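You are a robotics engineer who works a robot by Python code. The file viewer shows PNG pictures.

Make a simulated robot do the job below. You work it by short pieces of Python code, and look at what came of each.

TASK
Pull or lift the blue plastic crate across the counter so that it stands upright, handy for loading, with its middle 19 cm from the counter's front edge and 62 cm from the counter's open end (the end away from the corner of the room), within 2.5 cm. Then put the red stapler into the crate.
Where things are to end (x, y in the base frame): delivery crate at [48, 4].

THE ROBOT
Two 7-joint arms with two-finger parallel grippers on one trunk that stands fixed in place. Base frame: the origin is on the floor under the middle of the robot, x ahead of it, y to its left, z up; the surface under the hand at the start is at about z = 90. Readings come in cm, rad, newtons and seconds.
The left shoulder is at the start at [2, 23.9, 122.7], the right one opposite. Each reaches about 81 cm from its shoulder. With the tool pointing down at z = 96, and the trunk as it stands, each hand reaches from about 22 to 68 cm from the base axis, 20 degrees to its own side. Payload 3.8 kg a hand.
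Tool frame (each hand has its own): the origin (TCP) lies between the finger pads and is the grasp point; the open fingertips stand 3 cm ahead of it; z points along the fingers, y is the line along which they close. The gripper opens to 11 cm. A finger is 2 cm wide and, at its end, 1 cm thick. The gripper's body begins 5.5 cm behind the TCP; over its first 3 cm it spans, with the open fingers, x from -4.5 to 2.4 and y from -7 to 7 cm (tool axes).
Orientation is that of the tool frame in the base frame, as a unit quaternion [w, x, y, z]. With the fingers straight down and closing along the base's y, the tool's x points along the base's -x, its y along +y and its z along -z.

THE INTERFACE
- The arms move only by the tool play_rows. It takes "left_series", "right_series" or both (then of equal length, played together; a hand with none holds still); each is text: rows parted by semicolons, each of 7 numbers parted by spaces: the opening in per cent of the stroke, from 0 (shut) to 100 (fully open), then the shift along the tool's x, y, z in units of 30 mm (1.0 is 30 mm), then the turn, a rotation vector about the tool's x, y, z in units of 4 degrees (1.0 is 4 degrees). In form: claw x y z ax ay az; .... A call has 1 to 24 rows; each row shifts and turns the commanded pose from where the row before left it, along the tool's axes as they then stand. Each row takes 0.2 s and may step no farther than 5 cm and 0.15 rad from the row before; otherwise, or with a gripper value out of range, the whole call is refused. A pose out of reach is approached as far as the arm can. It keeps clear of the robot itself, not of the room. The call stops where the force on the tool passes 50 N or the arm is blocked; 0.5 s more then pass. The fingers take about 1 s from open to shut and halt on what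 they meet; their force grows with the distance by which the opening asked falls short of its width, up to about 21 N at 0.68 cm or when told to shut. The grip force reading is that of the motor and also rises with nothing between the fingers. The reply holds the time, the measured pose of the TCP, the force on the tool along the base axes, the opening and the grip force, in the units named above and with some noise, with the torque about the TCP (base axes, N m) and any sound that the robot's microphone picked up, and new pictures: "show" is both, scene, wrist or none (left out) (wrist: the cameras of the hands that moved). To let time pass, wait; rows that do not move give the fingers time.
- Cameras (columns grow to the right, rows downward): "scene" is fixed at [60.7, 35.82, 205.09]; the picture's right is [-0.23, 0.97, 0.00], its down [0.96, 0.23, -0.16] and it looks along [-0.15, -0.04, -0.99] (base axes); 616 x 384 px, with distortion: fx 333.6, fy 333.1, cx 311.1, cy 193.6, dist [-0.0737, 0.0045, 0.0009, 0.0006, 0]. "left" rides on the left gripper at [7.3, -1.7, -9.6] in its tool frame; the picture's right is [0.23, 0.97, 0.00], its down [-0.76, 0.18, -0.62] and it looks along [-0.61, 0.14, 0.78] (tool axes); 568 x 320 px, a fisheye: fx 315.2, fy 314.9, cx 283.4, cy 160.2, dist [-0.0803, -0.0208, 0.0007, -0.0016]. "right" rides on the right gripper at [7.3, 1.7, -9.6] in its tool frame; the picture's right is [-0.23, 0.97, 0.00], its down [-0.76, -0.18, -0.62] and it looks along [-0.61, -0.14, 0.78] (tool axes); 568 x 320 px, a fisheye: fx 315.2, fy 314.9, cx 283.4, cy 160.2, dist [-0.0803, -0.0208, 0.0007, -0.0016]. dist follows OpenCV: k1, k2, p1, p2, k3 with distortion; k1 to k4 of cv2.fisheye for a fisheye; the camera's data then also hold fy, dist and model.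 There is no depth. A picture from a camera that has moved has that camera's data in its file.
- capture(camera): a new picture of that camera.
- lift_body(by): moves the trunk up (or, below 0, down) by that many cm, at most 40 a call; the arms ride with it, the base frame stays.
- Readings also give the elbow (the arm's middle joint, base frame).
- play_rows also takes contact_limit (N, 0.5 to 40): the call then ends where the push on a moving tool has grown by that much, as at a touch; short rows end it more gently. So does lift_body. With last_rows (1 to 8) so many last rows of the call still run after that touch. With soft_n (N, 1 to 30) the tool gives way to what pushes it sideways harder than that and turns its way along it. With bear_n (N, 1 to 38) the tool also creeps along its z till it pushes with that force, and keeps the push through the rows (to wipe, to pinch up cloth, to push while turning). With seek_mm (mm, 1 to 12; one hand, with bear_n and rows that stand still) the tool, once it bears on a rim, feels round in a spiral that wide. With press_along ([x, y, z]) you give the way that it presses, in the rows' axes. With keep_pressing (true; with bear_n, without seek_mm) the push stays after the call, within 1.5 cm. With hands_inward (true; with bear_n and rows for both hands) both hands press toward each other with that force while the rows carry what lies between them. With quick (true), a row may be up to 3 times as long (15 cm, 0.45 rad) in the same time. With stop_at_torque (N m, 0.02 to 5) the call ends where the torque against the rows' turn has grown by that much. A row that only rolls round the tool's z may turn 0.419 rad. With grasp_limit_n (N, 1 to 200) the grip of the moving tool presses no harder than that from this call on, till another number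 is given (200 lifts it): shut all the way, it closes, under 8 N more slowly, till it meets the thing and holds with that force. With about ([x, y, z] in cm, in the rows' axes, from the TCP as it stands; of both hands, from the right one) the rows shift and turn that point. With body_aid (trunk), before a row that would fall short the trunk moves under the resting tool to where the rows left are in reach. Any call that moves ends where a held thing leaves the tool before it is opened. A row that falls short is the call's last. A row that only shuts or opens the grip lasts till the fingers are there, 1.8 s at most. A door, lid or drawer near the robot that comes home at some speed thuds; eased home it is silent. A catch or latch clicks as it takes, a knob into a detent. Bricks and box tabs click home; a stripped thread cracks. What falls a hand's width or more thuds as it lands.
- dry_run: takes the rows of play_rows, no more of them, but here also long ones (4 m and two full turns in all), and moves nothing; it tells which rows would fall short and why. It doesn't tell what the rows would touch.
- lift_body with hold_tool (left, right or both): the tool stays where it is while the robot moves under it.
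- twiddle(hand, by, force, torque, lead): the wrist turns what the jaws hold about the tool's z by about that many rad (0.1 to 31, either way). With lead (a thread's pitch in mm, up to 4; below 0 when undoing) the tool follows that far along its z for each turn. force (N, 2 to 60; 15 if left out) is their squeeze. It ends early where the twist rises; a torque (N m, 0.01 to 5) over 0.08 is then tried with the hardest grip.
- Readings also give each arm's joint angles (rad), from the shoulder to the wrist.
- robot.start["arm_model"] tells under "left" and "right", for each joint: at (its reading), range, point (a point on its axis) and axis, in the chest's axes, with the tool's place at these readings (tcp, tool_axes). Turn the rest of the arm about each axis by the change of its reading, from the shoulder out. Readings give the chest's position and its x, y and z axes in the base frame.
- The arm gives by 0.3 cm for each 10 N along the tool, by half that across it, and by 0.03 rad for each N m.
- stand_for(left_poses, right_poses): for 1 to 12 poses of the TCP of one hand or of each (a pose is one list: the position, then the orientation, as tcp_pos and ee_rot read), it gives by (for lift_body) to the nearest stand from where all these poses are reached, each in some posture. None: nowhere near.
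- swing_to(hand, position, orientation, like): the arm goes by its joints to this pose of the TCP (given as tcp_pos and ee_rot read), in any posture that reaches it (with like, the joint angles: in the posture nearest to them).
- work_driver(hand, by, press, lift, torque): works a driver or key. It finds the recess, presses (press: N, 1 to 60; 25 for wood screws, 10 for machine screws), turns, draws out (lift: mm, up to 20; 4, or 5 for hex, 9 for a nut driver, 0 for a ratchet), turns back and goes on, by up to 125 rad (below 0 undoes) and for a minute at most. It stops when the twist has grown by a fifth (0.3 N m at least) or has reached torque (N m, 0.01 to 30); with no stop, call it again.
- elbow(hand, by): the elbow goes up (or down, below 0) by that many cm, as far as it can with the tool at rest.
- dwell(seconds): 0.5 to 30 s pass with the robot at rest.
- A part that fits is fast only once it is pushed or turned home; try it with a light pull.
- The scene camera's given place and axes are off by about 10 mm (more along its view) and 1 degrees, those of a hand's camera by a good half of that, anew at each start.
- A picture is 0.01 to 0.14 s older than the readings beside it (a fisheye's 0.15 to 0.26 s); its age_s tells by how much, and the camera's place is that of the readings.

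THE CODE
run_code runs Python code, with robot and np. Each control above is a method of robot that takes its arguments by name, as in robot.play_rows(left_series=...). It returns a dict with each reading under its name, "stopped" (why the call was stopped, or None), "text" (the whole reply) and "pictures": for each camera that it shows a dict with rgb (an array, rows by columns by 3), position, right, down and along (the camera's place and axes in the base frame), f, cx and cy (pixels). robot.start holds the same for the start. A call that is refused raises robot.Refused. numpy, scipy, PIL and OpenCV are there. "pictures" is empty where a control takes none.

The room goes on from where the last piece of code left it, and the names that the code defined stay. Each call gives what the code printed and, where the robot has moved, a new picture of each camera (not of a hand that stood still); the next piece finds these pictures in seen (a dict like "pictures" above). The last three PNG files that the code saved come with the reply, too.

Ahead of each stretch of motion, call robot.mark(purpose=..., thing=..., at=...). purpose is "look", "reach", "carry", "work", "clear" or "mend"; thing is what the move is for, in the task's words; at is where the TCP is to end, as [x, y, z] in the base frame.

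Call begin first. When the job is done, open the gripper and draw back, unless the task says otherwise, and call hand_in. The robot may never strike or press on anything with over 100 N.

Request:
begin()

```text
The code runs in /workdir/runs/start0.
t: 0.0
left_tcp_pos: [36.59, 42.19, 134.45]
left_ee_rot: [0.0, -0.001, 1.0, 0.0]
left_contact_force: [-0.2, 0.9, 0.1]
left_ft_torque: [-0.01, 0.03, -0.01]
left_grip_width: 10.99
left_gripper_force: 0.1
left_joint angles: [-0.194, 2.281, 0.52, 1.48, 2.265, -1.833, 0.267]
left_elbow: [8.82, 47.23, 143.88]
right_tcp_pos: [42.23, 0.6, 132.93]
right_ee_rot: [0.0, -0.001, 1.0, 0.0]
right_contact_force: [0.2, 0.4, -0.3]
right_ft_torque: [0.04, -0.01, -0.01]
right_grip_width: 11.01
right_gripper_force: 0.1
right_joint angles: [2.051, 0.07, -1.312, 1.143, 1.923, -2.011, 1.216]
right_elbow: [30.1, -23.08, 138.4]
trunk travel left (down, up): [-32.3, 24.7]
chest position: [-0.03, -0.13, 122.72]
chest axes: [[1.0, 0.0, 0.0], [0.0, 1.0, 0.0], [0.0, 0.0, 1.0]]
at 0 s; pictures: scene, right, left
```

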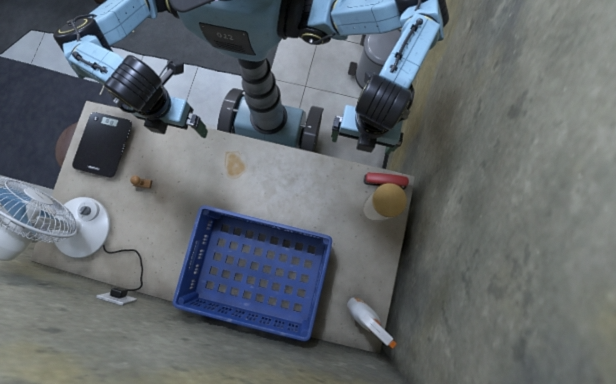

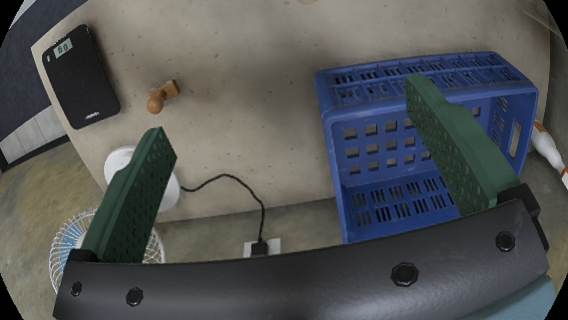

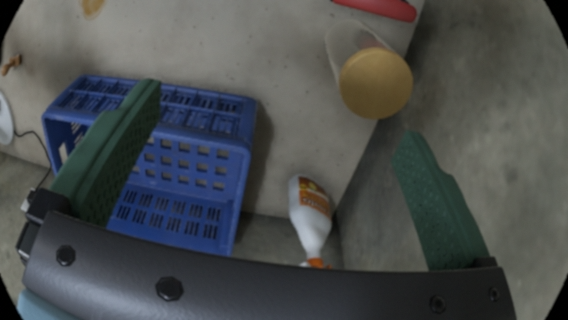

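```python
import cv2, json
from PIL import Image
S=robot.start
print(S.keys())
for k,p in S['pictures'].items():
    print(k,{a:(b if a!='rgb' else b.shape) for a,b in p.items()})
print(S['arm_model'])
def up(img,name,box=None,s=3):
    im=Image.fromarray(img)
    if box: im=im.crop(box)
    im=im.resize((im.width*s,im.height*s),Image.BICUBIC); im.save(name)
up(S['pictures']['scene']['rgb'],'s.png',s=3)
up(S['pictures']['left']['rgb'],'l.png',s=3)
up(S['pictures']['right']['rgb'],'r.png',s=3)
```

```text
dict_keys(['stopped', 'text', 't', 'left_tcp_pos', 'left_ee_rot', 'left_contact_force', 'left_ft_torque', 'left_grip_width', 'left_gripper_force', 'left_joint angles', 'left_elbow', 'right_tcp_pos', 'right_ee_rot', 'right_contact_force', 'right_ft_torque', 'right_grip_width', 'right_gripper_force', 'right_joint angles', 'right_elbow', 'trunk travel left (down, up)', 'chest position', 'chest axes', 'pictures', 'arm_model'])
scene {'position': array([ 60.7 ,  35.82, 205.09]), 'right': array([-0.2285,  0.9735,  0.    ]), 'down': array([ 0.9612,  0.2256, -0.1589]), 'along': array([-0.1547, -0.0363, -0.9873]), 'f': 333.6, 'cx': 311.1, 'cy': 193.6, 'fy': 333.1, 'dist': array([-0.0737,  0.0045,  0.0009,  0.0006,  0.    ]), 'model': 'radial', 'age_s': 0.117, 'rgb': (384, 616, 3)}
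right {'position': array([ 34.85,   2.26, 142.38]), 'right': array([2.248e-01, 9.744e-01, 7.000e-04]), 'down': array([ 0.761 , -0.176 ,  0.6244]), 'along': array([ 0.6086, -0.1398, -0.781 ]), 'f': 315.2, 'cx': 283.4, 'cy': 160.2, 'fy': 314.9, 'dist': array([-0.0803, -0.0208,  0.0007, -0.0016]), 'model': 'fisheye', 'age_s': 0.222, 'rgb': (320, 568, 3)}
left {'position': array([ 29.35,  40.4 , 143.99]), 'right': array([-0.2274,  0.9738, -0.0021]), 'down': array([0.7605, 0.179 , 0.6242]), 'along': array([ 0.6082,  0.1403, -0.7813]), 'f': 315.2, 'cx': 283.4, 'cy': 160.2, 'fy': 314.9, 'dist': array([-0.0803, -0.0208,  0.0007, -0.0016]), 'model': 'fisheye', 'age_s': 0.204, 'rgb': (320, 568, 3)}
{'left': {'at': [-0.19408, 2.28097, 0.51993, 1.47986, 2.26614, -1.83312, 0.26669], 'range': [[-1.15192, 2.96706], [-0.40143, 2.56563], [-2.56563, 2.56563], [0.03491, 2.51327], [-2.86234, 2.86234], [-2.00713, 2.00713], [-3.00197, 3.00197]], 'point': [[2.0, 16.98, 0.0], [2.0, 23.88, 0.0], [3.22, 31.21, 6.19], [8.79, 47.37, 21.22], [17.78, 47.27, 25.53], [36.64, 42.14, 30.78], [36.64, 42.14, 25.28]], 'axis': [[0.0, -1.0, 0.0], [0.9812, 0.0, -0.1928], [-0.1257, -0.7582, -0.6398], [0.3606, 0.5658, -0.7415], [-0.9318, 0.2537, -0.2596], [-0.2627, -0.9649, -0.0001], [-0.0003, 0.0, 1.0]], 'slides': [False, False, False, False, False, False, False], 'tcp': [36.64, 42.14, 11.78], 'tool_axes': [[-1.0, -0.0008, -0.0003], [-0.0008, 1.0, 0.0], [0.0003, 0.0, -1.0]]}, 'right': {'at': [2.05041, 0.06929, -1.31266, 1.14284, 1.92265, -2.00992, 1.21632], 'range': [[-1.15192, 2.96706], [-0.40143, 2.56563], [-2.56563, 2.56563], [0.03491, 2.51327], [-2.86234, 2.86234], [-2.00713, 2.00713], [-3.00197, 3.00197]], 'point': [[2.0, -16.98, 0.0], [2.0, -23.88, 0.0], [10.56, -24.55, 4.45], [30.36, -23.26, 15.6], [35.81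, -16.55, 20.57], [42.17, 0.63, 29.18], [42.17, 0.63, 23.68]], 'axis': [[0.0, -1.0, 0.0], [0.4614, 0.0, -0.8872], [0.8851, -0.0692, 0.4603], [-0.4618, -0.2547, 0.8496], [0.3142, 0.8488, 0.4252], [0.9378, -0.3472, 0.0], [0.0, 0.0, -1.0]], 'slides': [False, False, False, False, False, False, False], 'tcp': [42.17, 0.63, 10.18], 'tool_axes': [[-1.0, 0.0, 0.0], [0.0, 1.0, 0.0], [0.0, 0.0, -1.0]]}}
at 0 s; pictures: s.png, l.png, r.png
```

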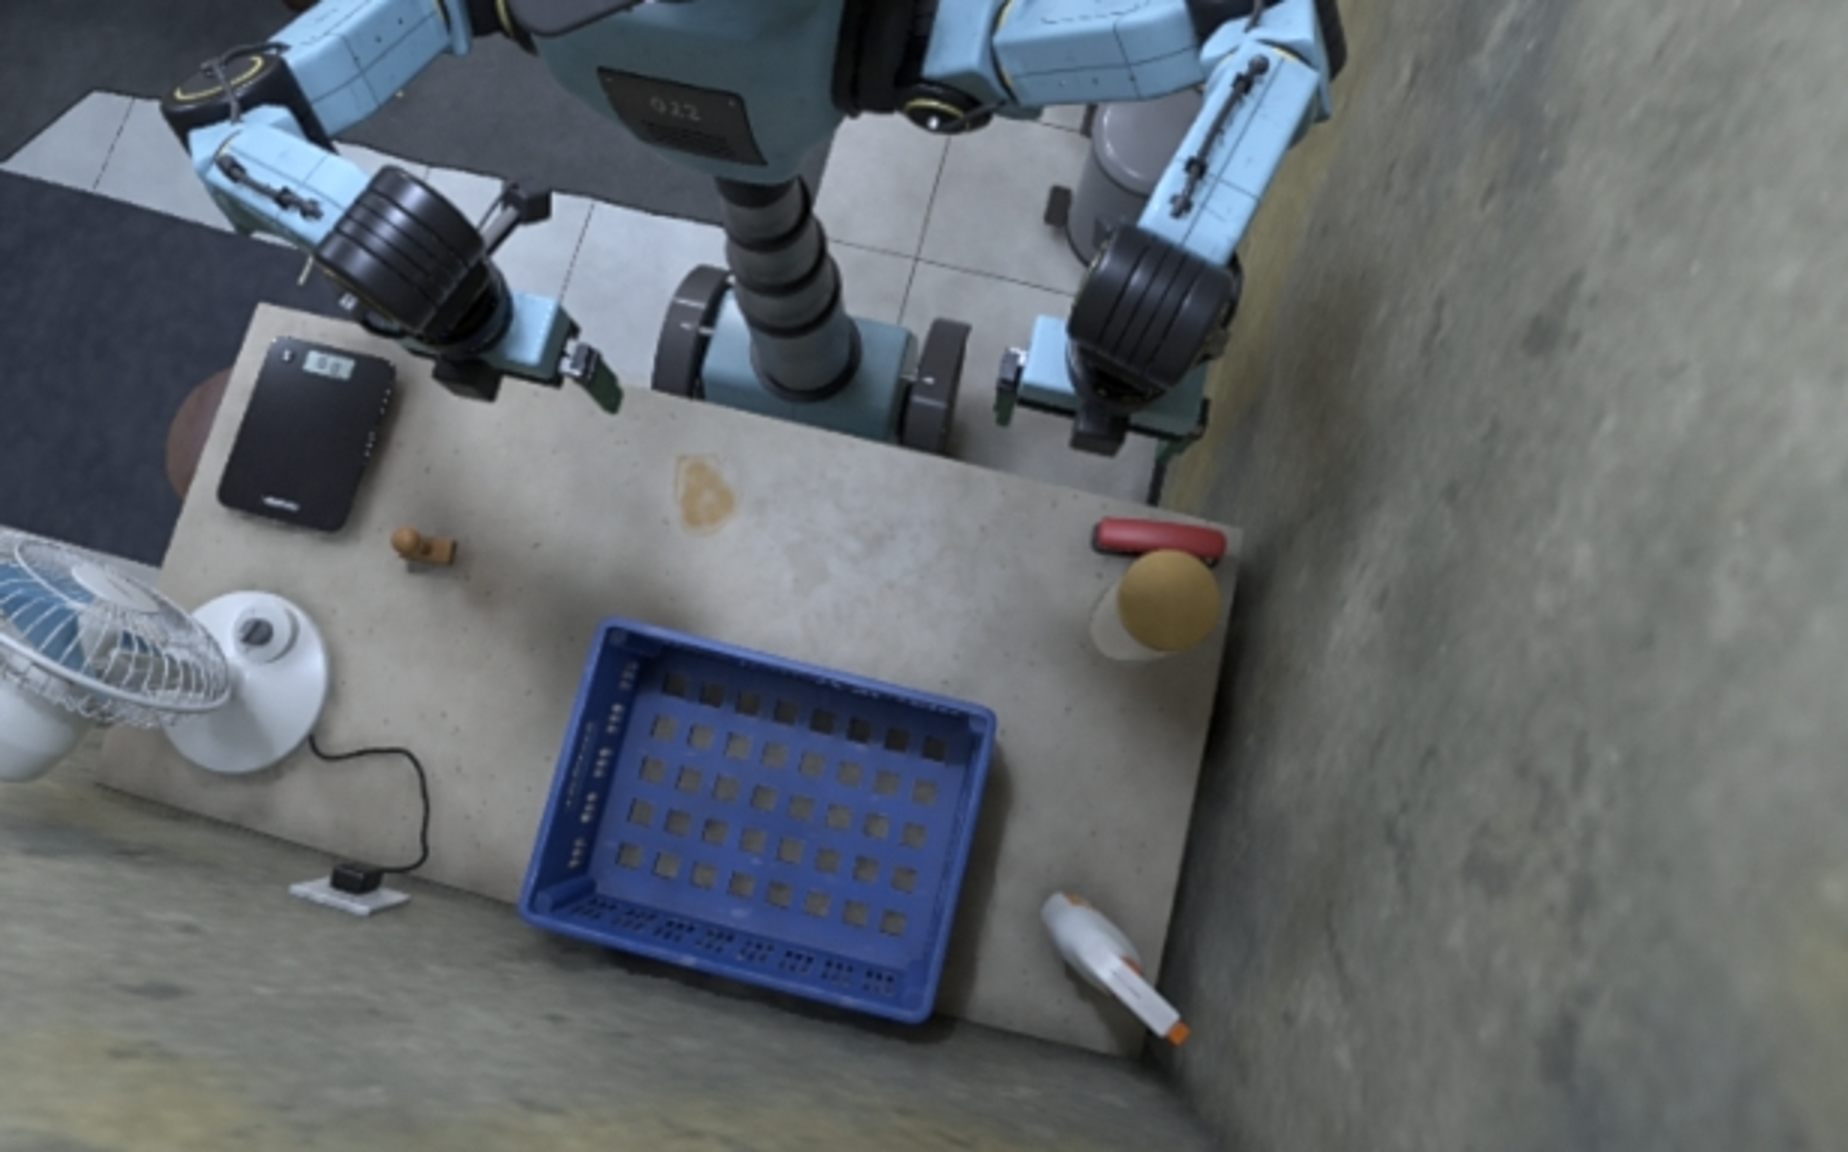

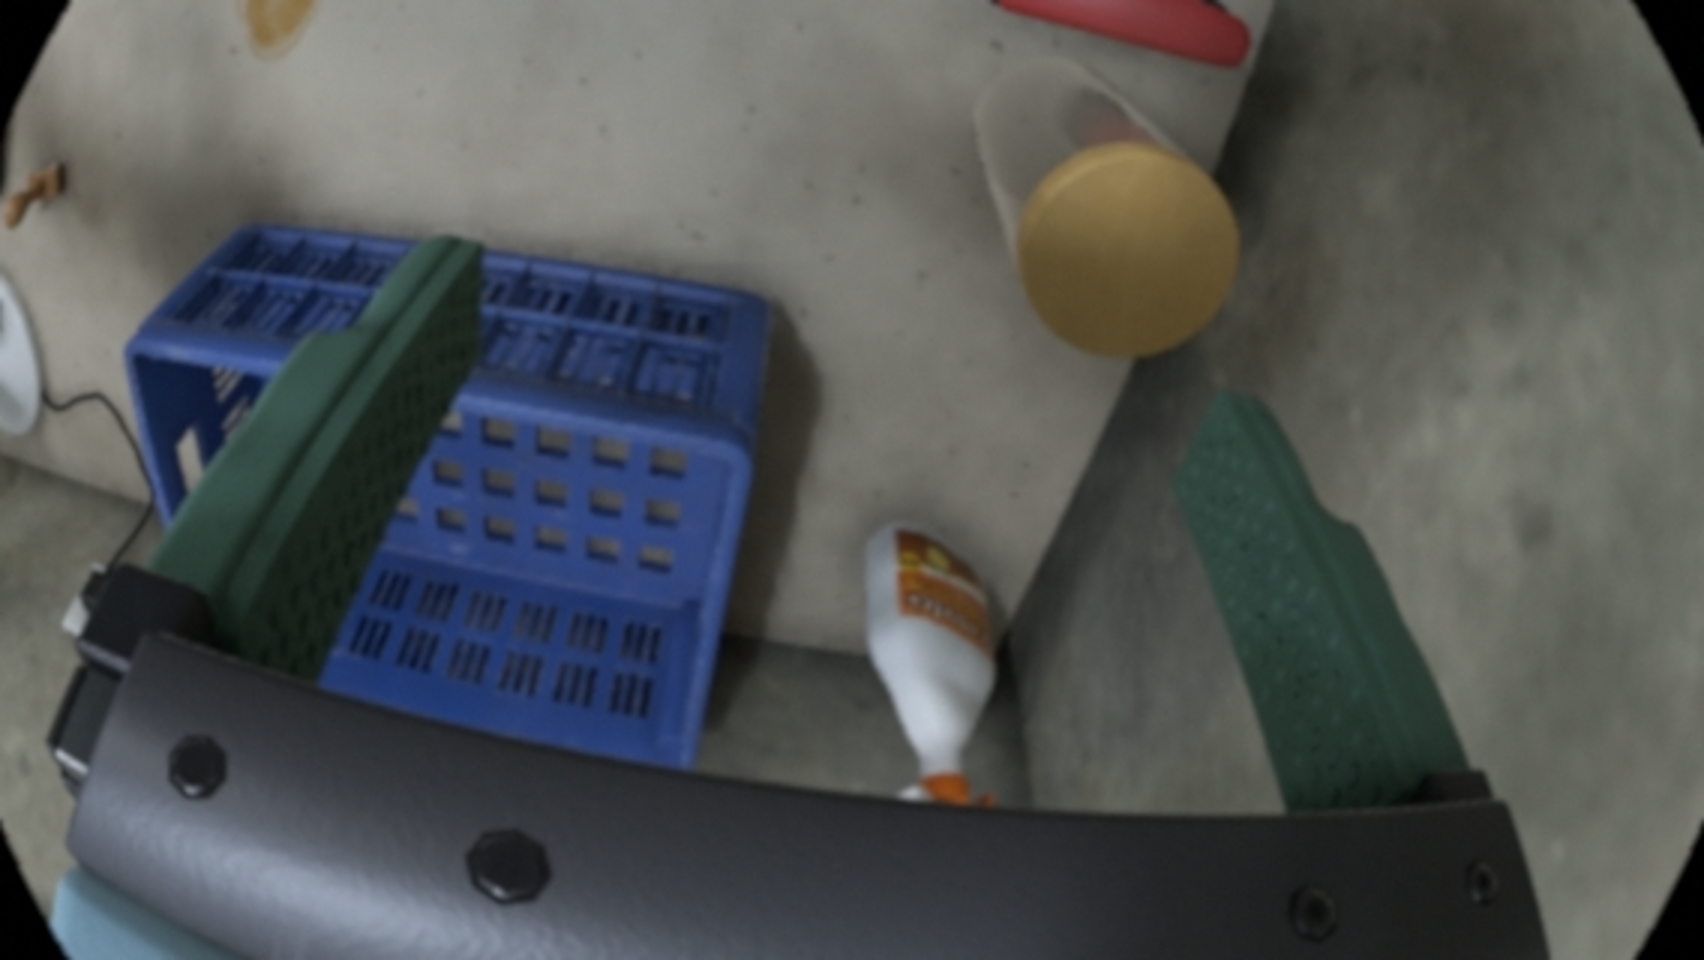

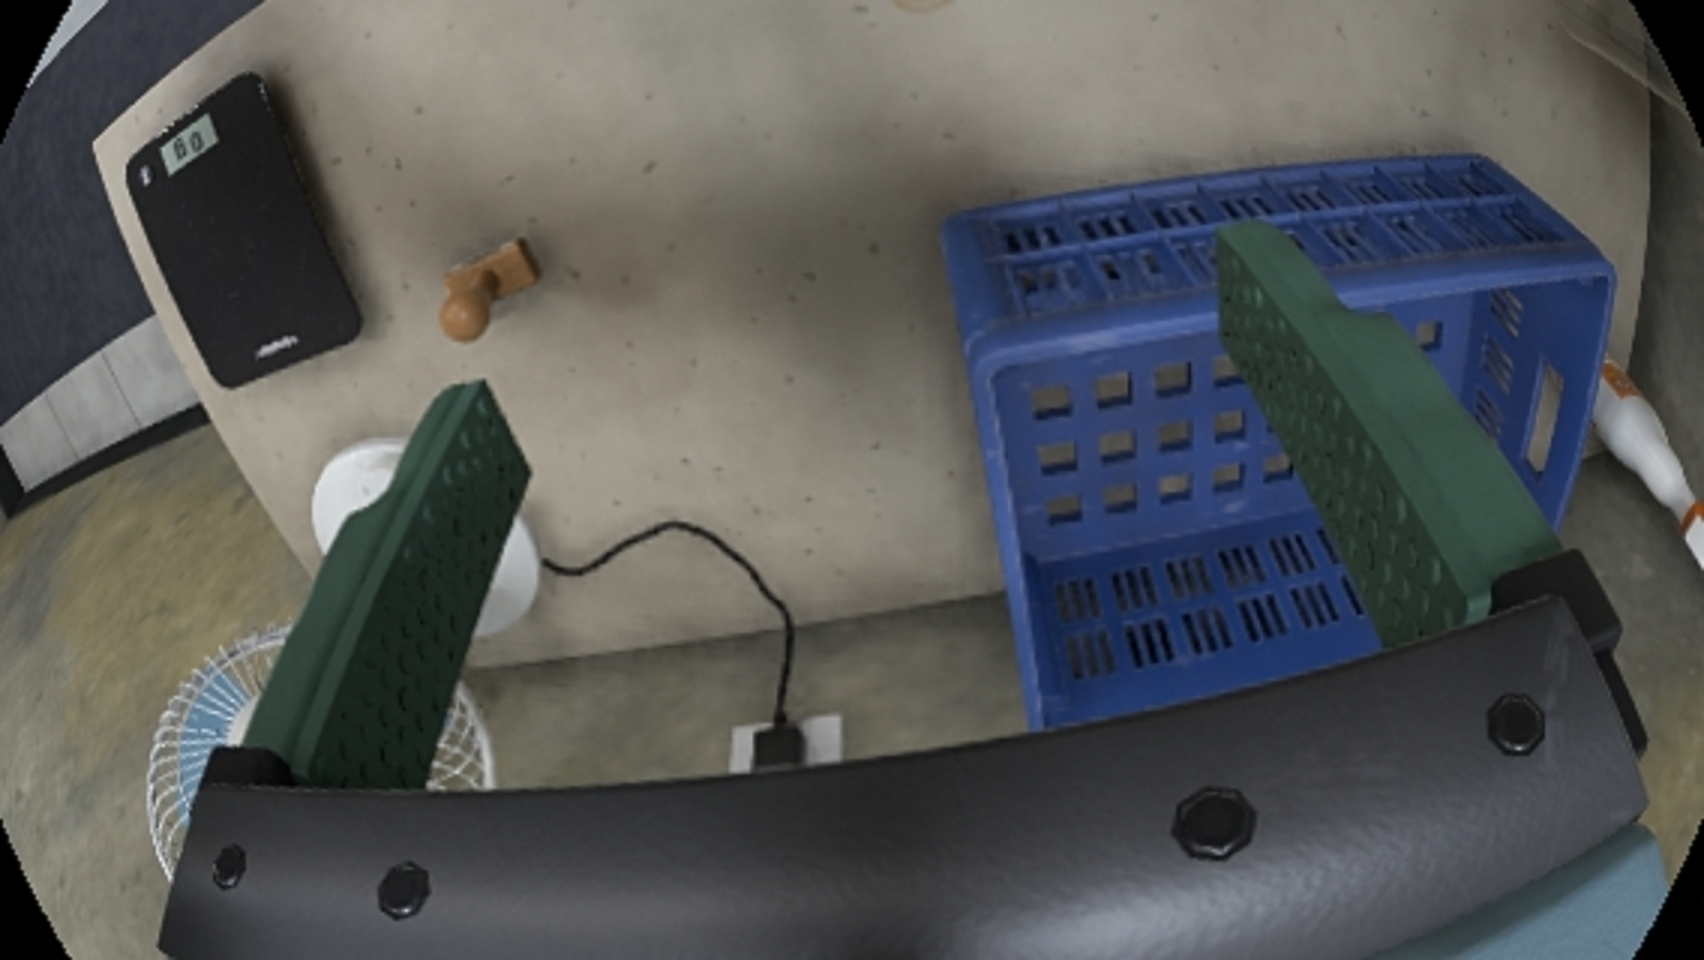

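```python
from scipy.spatial.transform import Rotation as Rot
from scipy.optimize import least_squares
def KD(p):
    return np.array([[p['f'],0,p['cx']],[0,p['fy'],p['cy']],[0,0,1.]]),np.array(p['dist'],float)
def RC(p):
    return np.array([p['right'],p['down'],p['along']],float).T
def ray(p,uv):
    K,D=KD(p); a=np.array(uv,float).reshape(1,1,2)
    if p['model']=='fisheye': n=cv2.fisheye.undistortPoints(a,K,D.reshape(4,1)).ravel()
    else: n=cv2.undistortPointsIter(a,K,D,None,None,(3,100,1e-9)).ravel()
    d=RC(p)@np.array([n[0],n[1],1]); return np.array(p['position'],float),d/np.linalg.norm(d)
def onz(p,uv,z):
    o,d=ray(p,uv); return o+d*(z-o[2])/d[2]
def proj(p,X):
    K,D=KD(p); X=np.array(X,float).reshape(-1,3); c=(X-p['position'])@RC(p)
    if p['model']=='fisheye': u=cv2.fisheye.projectPoints(c.reshape(-1,1,3),np.zeros(3),np.zeros(3),K,D.reshape(4,1))[0]
    else: u=cv2.projectPoints(c,np.zeros(3),np.zeros(3),K,D)[0]
    return u.reshape(-1,2)
def tri(*obs):
    A=np.zeros((3,3));b=np.zeros(3);rs=[]
    for p,uv in obs:
        o,d=ray(p,uv);M=np.eye(3)-np.outer(d,d);A+=M;b+=M@o;rs.append((o,M))
    X=np.linalg.solve(A,b);return X.round(2),[round(float(np.linalg.norm(M@(X-o))),2) for o,M in rs]
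np.set_printoptions(precision=2,suppress=True,linewidth=150)
P0=S['pictures'];sc,lc,rc=P0['scene'],P0['left'],P0['right']
u3=lambda x,y:((x+.5)/3-.5,(y+.5)/3-.5)
print('counter')
for uv in [(260,303),(700,402),(950,459),(1243,529),(1140,1058),(100,785),(162,567),(500,898)]:
    print(uv,onz(sc,u3(*uv),90))
print('rim FR',tri((sc,u3(606,620)),(lc,u3(128,350)),(rc,u3(978,355))))
print('rim FL',tri((sc,u3(993,712)),(lc,u3(750,452)),(rc,u3(1611,266))))
print('jar lid',tri((sc,u3(1169,600)),(lc,u3(1130,255))))
print('stapler end',tri((sc,u3(1225,545)),(lc,u3(1248,45))))
print('stamp',tri((sc,u3(407,541)),(lc,u3(15,212)),(rc,u3(464,316))))
print('counter corner',tri((sc,u3(260,303)),(rc,u3(93,146))))
print('stain bottom',tri((sc,u3(704,534)),(lc,u3(268,58)),(rc,u3(920,12))))
up(sc['rgb'],'s1.png',(160,190,350,350),7)
up(sc['rgb'],'s2.png',(340,150,440,240),10)
```

```text
counter
(260, 303) [ 27.13 -60.53  90.  ]
(700, 402) [27.67 -1.02 90.  ]
(950, 459) [27.81 30.02 90.  ]
(1243, 529) [28.14 65.69 90.  ]
(1140, 1058) [89.26 65.78 90.  ]
(100, 785) [ 89.4  -60.01  90.  ]
(162, 567) [ 62.45 -61.07  90.  ]
(500, 898) [89.22 -8.   90.  ]
rim FR (array([ 56.66,   2.56, 108.26]), [0.79, 0.67, 0.7])
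rim FL (array([ 56.53,  41.21, 107.88]), [0.55, 0.57, 0.25])
jar lid (array([ 42.11,  55.09, 109.04]), [0.18, 0.18])
stapler end (array([32.2 , 62.45, 96.92]), [0.24, 0.24])
stamp (array([ 53.14, -25.6 ,  97.54]), [1.02, 0.46, 0.76])
counter corner (array([ 27.66, -60.65,  88.89]), [0.95, 0.95])
stain bottom (array([43.87,  4.21, 91.65]), [0.33, 0.31, 0.24])
at 0 s; pictures: s1.png, s2.png
```

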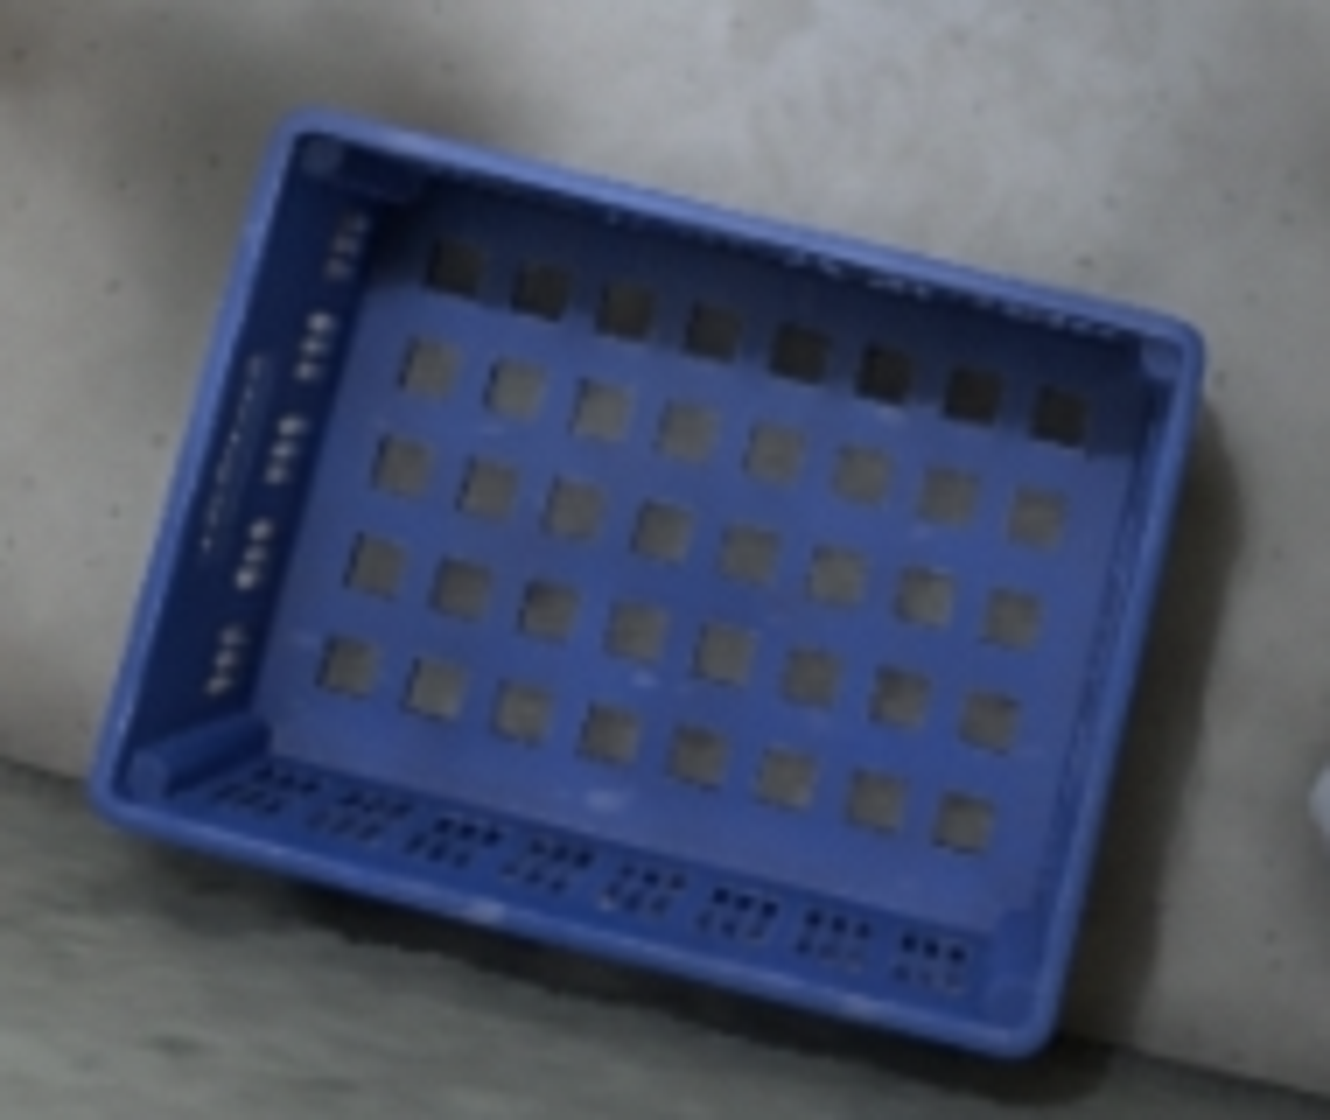

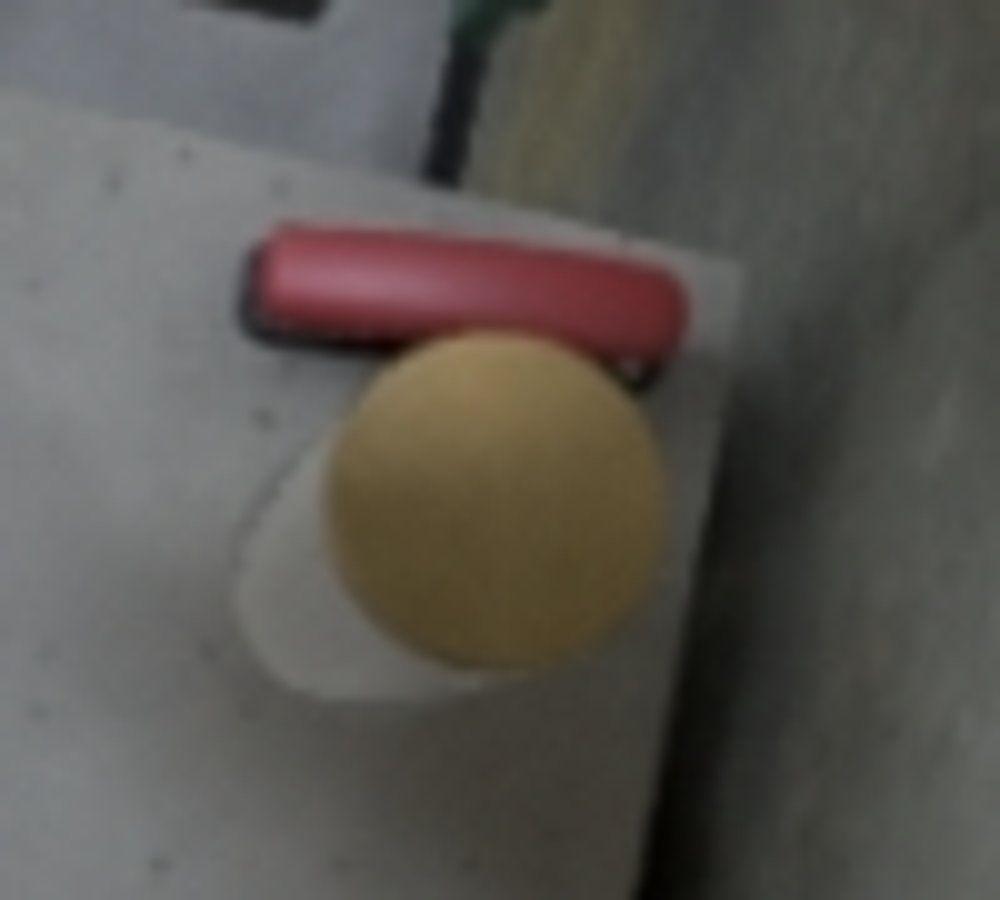

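```python
def cap(name,n=6):
    ims=[]
    for i in range(n):
        r=robot.capture(camera=name); p=r['pictures'][name]; ims.append(p['rgb'].astype(float))
    p=dict(p);p['rgb']=np.clip(np.mean(ims,0),0,255).astype(np.uint8);return p
sc=cap('scene');lc=cap('left');rc=cap('right')
def ortho(p,z,xr=(20,95),yr=(-65,70),s=10):
    xs=np.arange(xr[0],xr[1],1/s);ys=np.arange(yr[0],yr[1],1/s)
    Y,X=np.meshgrid(ys,xs);W=np.stack([X,Y,np.full_like(X,z)],-1).reshape(-1,3)
    uv=proj(p,W).reshape(len(xs),len(ys),2).astype(np.float32)
    im=cv2.remap(p['rgb'],uv[...,0],uv[...,1],cv2.INTER_CUBIC)
    return im
def grid(im,xr=(20,95),yr=(-65,70),s=10,step=10):
    im=im.copy()
    for x in range(int(np.ceil(xr[0]/step))*step,int(xr[1]),step):
        for y in range(int(np.ceil(yr[0]/step))*step,int(yr[1]),step):
            cv2.drawMarker(im,(int((y-yr[0])*s),int((x-xr[0])*s)),(255,255,0),cv2.MARKER_CROSS,7,1)
        cv2.putText(im,str(x),(0,int((x-xr[0])*s)),0,.45,(255,255,0),1)
    for y in range(int(np.ceil(yr[0]/step))*step,int(yr[1]),step):
        cv2.putText(im,str(y),(int((y-yr[0])*s),12),0,.45,(255,255,0),1)
    return im
for n,p in [('os',sc),('ol',lc),('or',rc)]:
    Image.fromarray(grid(ortho(p,90))).save(n+'.png')
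print(robot.capture(camera='scene')['text'])
```

```text
taken
at 0 s; pictures: os.png, ol.png, or.png
```

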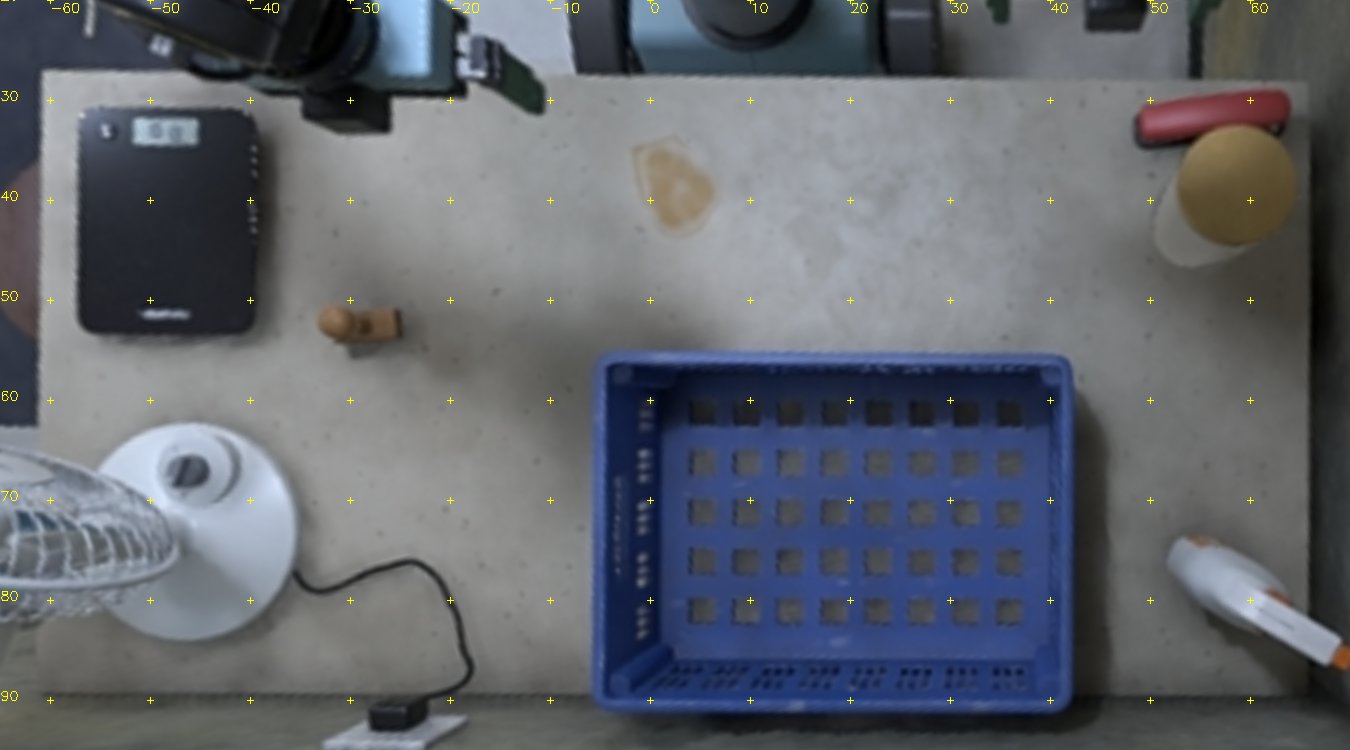

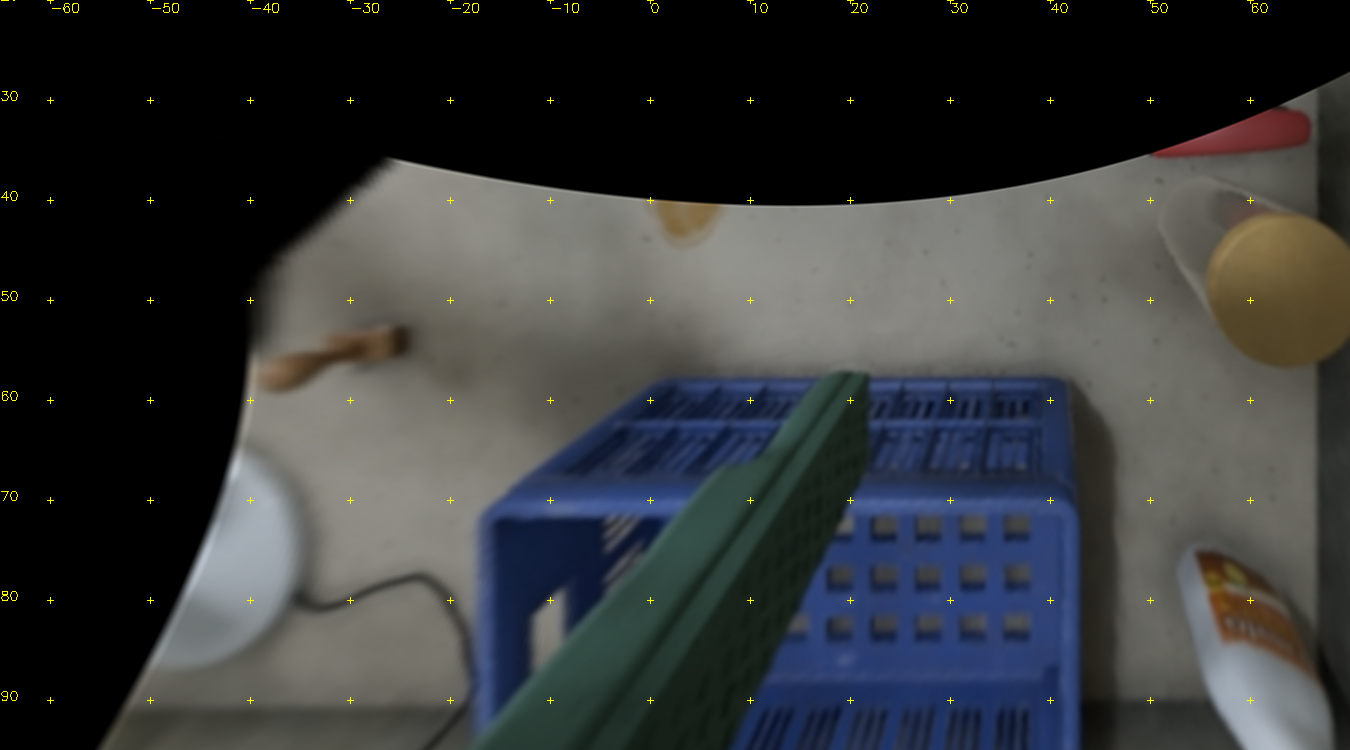

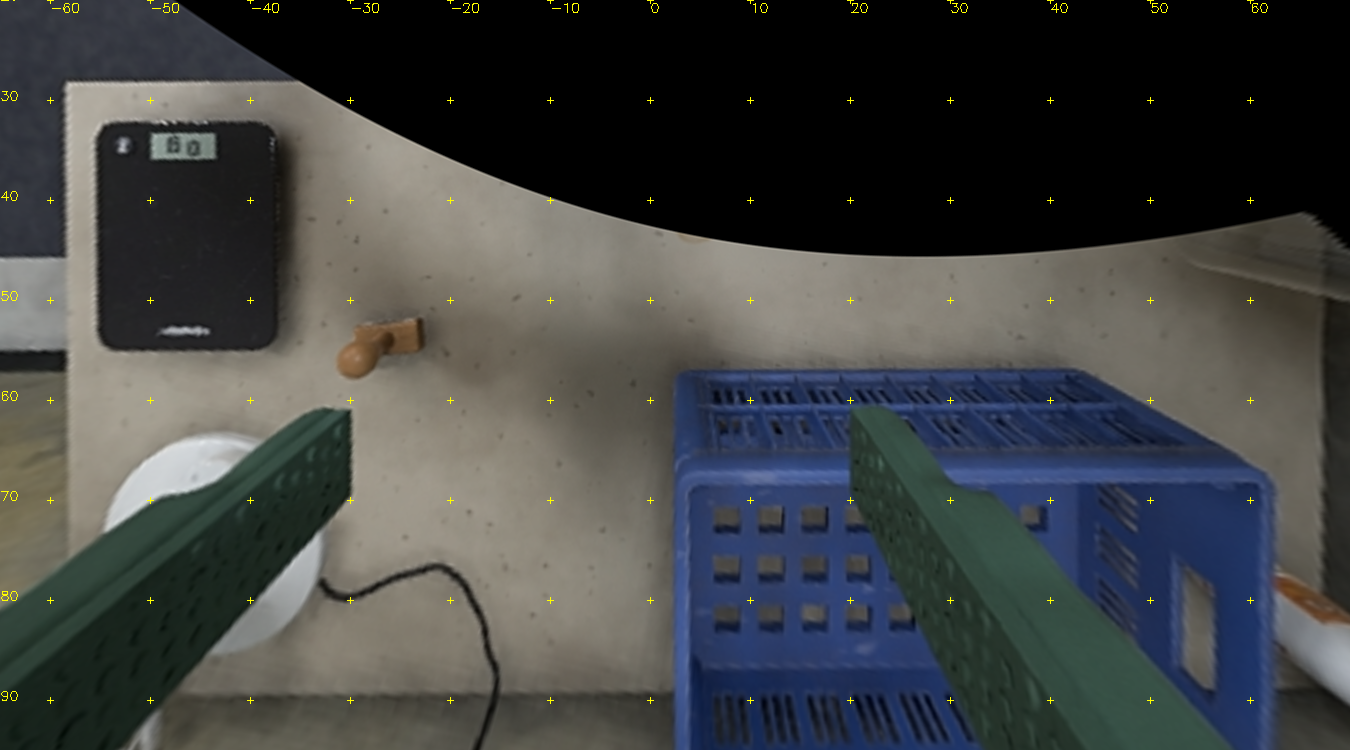

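```python
def o2p(p,xy,z=90,xr=20,yr=-65,s=10):
    return proj(p,[xr+xy[1]/s,yr+xy[0]/s,z])[0]
C0={'s':sc,'l':lc,'r':rc}
F=[ # (kind,{cam:ortho px})
('corner',{'s':(42,70),'r':(65,81)}),
('h',{'s':(703,512),'r':(727,519)}),('h',{'s':(702,610),'r':(727,617)}),
('h',{'s':(1009,513),'l':(1017,526),'r':(1033,517)}),('h',{'s':(1009,611),'l':(1017,627)}),
('h',{'s':(833,611),'l':(840,629),'r':(858,616)}),
('f',{'s':(408,561),'l':(415,576),'r':(436,567)}),('f',{'s':(320,592),'l':(320,608),'r':(345,598)}),
('c',{'s':(678,236),'l':(684,246),'r':(700,241)}),
('c',{'s':(497,233),'r':(520,240)}),('c',{'s':(491,291),'r':(516,298)}),('c',{'s':(1097,329),'l':(1104,341)}),
('c',{'s':(1030,273),'l':(1036,283)}),('c',{'s':(1147,257),'l':(1153,267)}),('c',{'s':(1154,174),'l':(1160,186)}),
('c',{'s':(440,511),'r':(466,519)}),
('f',{'s':(336,322),'l':(282,374),'r':(356,359)}),
('f',{'s':(1237,185),'l':(1286,293)}),
]
OB=[(k,{c:o2p(C0[c],v) for c,v in d.items()}) for k,d in F]
LINES=[('back',0,[('s',(100,693)),('s',(550,693)),('s',(1200,694)),('l',(200,708)),('l',(400,707)),('l',(1170,701)),('r',(250,696)),('r',(650,692))]),
('front',0,[('s',(100,71)),('s',(700,75)),('s',(1000,78)),('s',(1290,81)),('r',(100,81)),('r',(280,82))]),
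('end',1,[('s',(41,150)),('s',(39,400)),('r',(66,150)),('r',(68,400))]),
('wall',1,[('s',(1308,100)),('s',(1310,550)),('l',(1317,170)),('l',(1317,600)),('r',(1323,330)),('r',(1320,550))])]
def adj(p,v):
    q=dict(p);R=Rot.from_rotvec(np.radians(v[3:6])).as_matrix()
    M=RC(p)@R
    q['position']=np.array(p['position'])+RC(p)@v[:3];q['right'],q['down'],q['along']=M.T;return q
def res(x):
    C={c:adj(C0[c],x[6*i:6*i+6]) for i,c in enumerate('slr')}
    zc,zh=x[18:20];L=x[20:24];X=x[24:].reshape(-1,3);r=[]
    r+=list(x[:6]/[.6,.6,1,.6,.6,.6])+list(x[6:18]/.35)
    r+=[(zc-90)/.5,(zh-zc-.8)/.7,(L[1]-29)/.45,(L[2]+58)/.45]
    for (k,d),Xi in zip(OB,X):
        for c,uv in d.items(): r+=list((proj(C[c],Xi)[0]-uv)/.6)
        if k in('c','corner'): r.append((Xi[2]-zc)/.02)
        if k=='h': r.append((Xi[2]-zh)/.1)
    for (n,ax,pts),l in zip(LINES,L):
        for c,xy in pts: r.append((onz(C[c],o2p(C0[c],xy),zc)[ax]-l)/.2)
    return np.array(r)
x0=np.r_[np.zeros(18),90,91,89.5,28.5,-58.5,66.5,np.ravel([tri(*[(C0[c],uv) for c,uv in d.items()])[0] for k,d in OB])]
sol=least_squares(res,x0,loss='soft_l1');x=sol.x
print(x[:18].reshape(3,6),x[18:24],sol.cost);print(x[24:].reshape(-1,3))
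ADJ={'scene':x[:6],'left':x[6:12],'right':x[12:18]}
scA,lcA,rcA=adj(sc,x[:6]),adj(lc,x[6:12]),adj(rc,x[12:18])
print('rim FR',tri((scA,u3(606,620)),(lcA,u3(128,350)),(rcA,u3(978,355))))
print('rim FL',tri((scA,u3(993,712)),(lcA,u3(750,452)),(rcA,u3(1611,266))))
print('inner FR',tri((scA,o2p(sc,(607,366))),(lcA,o2p(lc,(495,520))),(rcA,o2p(rc,(691,488)))))
print('inner FL',tri((scA,o2p(sc,(1061,368))),(lcA,o2p(lc,(1063,517))),(rcA,o2p(rc,(1260,485)))))
```

```text
[[ 0.22  0.64  0.49 -0.21  0.49 -0.31]
 [ 0.26 -0.12  0.05 -0.17  0.38  0.15]
 [-0.6   0.21  0.11 -0.29  0.32  0.28]] [ 90.4   91.12  89.75  28.71 -57.91  67.18] 12.549833948919733
[[ 28.63 -57.86  90.4 ]
 [ 71.78   7.3   91.12]
 [ 81.45   7.28  91.13]
 [ 71.69  37.49  91.12]
 [ 81.47  37.49  91.13]
 [ 81.51  20.23  91.13]
 [ 76.77 -21.59  90.6 ]
 [ 79.77 -30.47  90.66]
 [ 44.48   4.63  90.4 ]
 [ 44.37 -13.21  90.4 ]
 [ 50.13 -13.65  90.4 ]
 [ 53.77  46.04  90.4 ]
 [ 48.07  39.31  90.4 ]
 [ 46.48  50.91  90.4 ]
 [ 38.4   51.58  90.4 ]
 [ 72.07 -18.64  90.4 ]
 [ 53.61 -25.62  96.77]
 [ 42.56  56.38 107.99]]
rim FR (array([ 57.44,   2.74, 107.08]), [0.21, 0.37, 0.34])
rim FL (array([ 57.27,  42.13, 107.08]), [0.18, 0.21, 0.1])
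inner FR (array([ 58.09,   3.2 , 107.18]), [0.14, 0.06, 0.13])
inner FL (array([ 57.99,  41.58, 107.35]), [0.03, 0.02, 0.03])
at 0 s; pictures: none, as the robot has not moved
```

```python
kw=dict(xr=(50,92),yr=(-3,48),s=14)
ims=[grid(ortho(p,107.2,**kw),step=5,**kw) for p in (scA,lcA,rcA)]
Image.fromarray(np.hstack(ims)).save('rim.png')
kw=dict(xr=(25,52),yr=(44,71),s=22)
ims=[grid(ortho(p,z,**kw),step=5,**kw) for p in (scA,lcA) for z in (90.4,95.5,108)]
Image.fromarray(np.vstack([np.hstack(ims[:3]),np.hstack(ims[3:])])).save('st.png')
up(rc['rgb'],'r1.png',(300,40,560,250),6)
```

```text
at 0 s; pictures: st.png, r1.png
```

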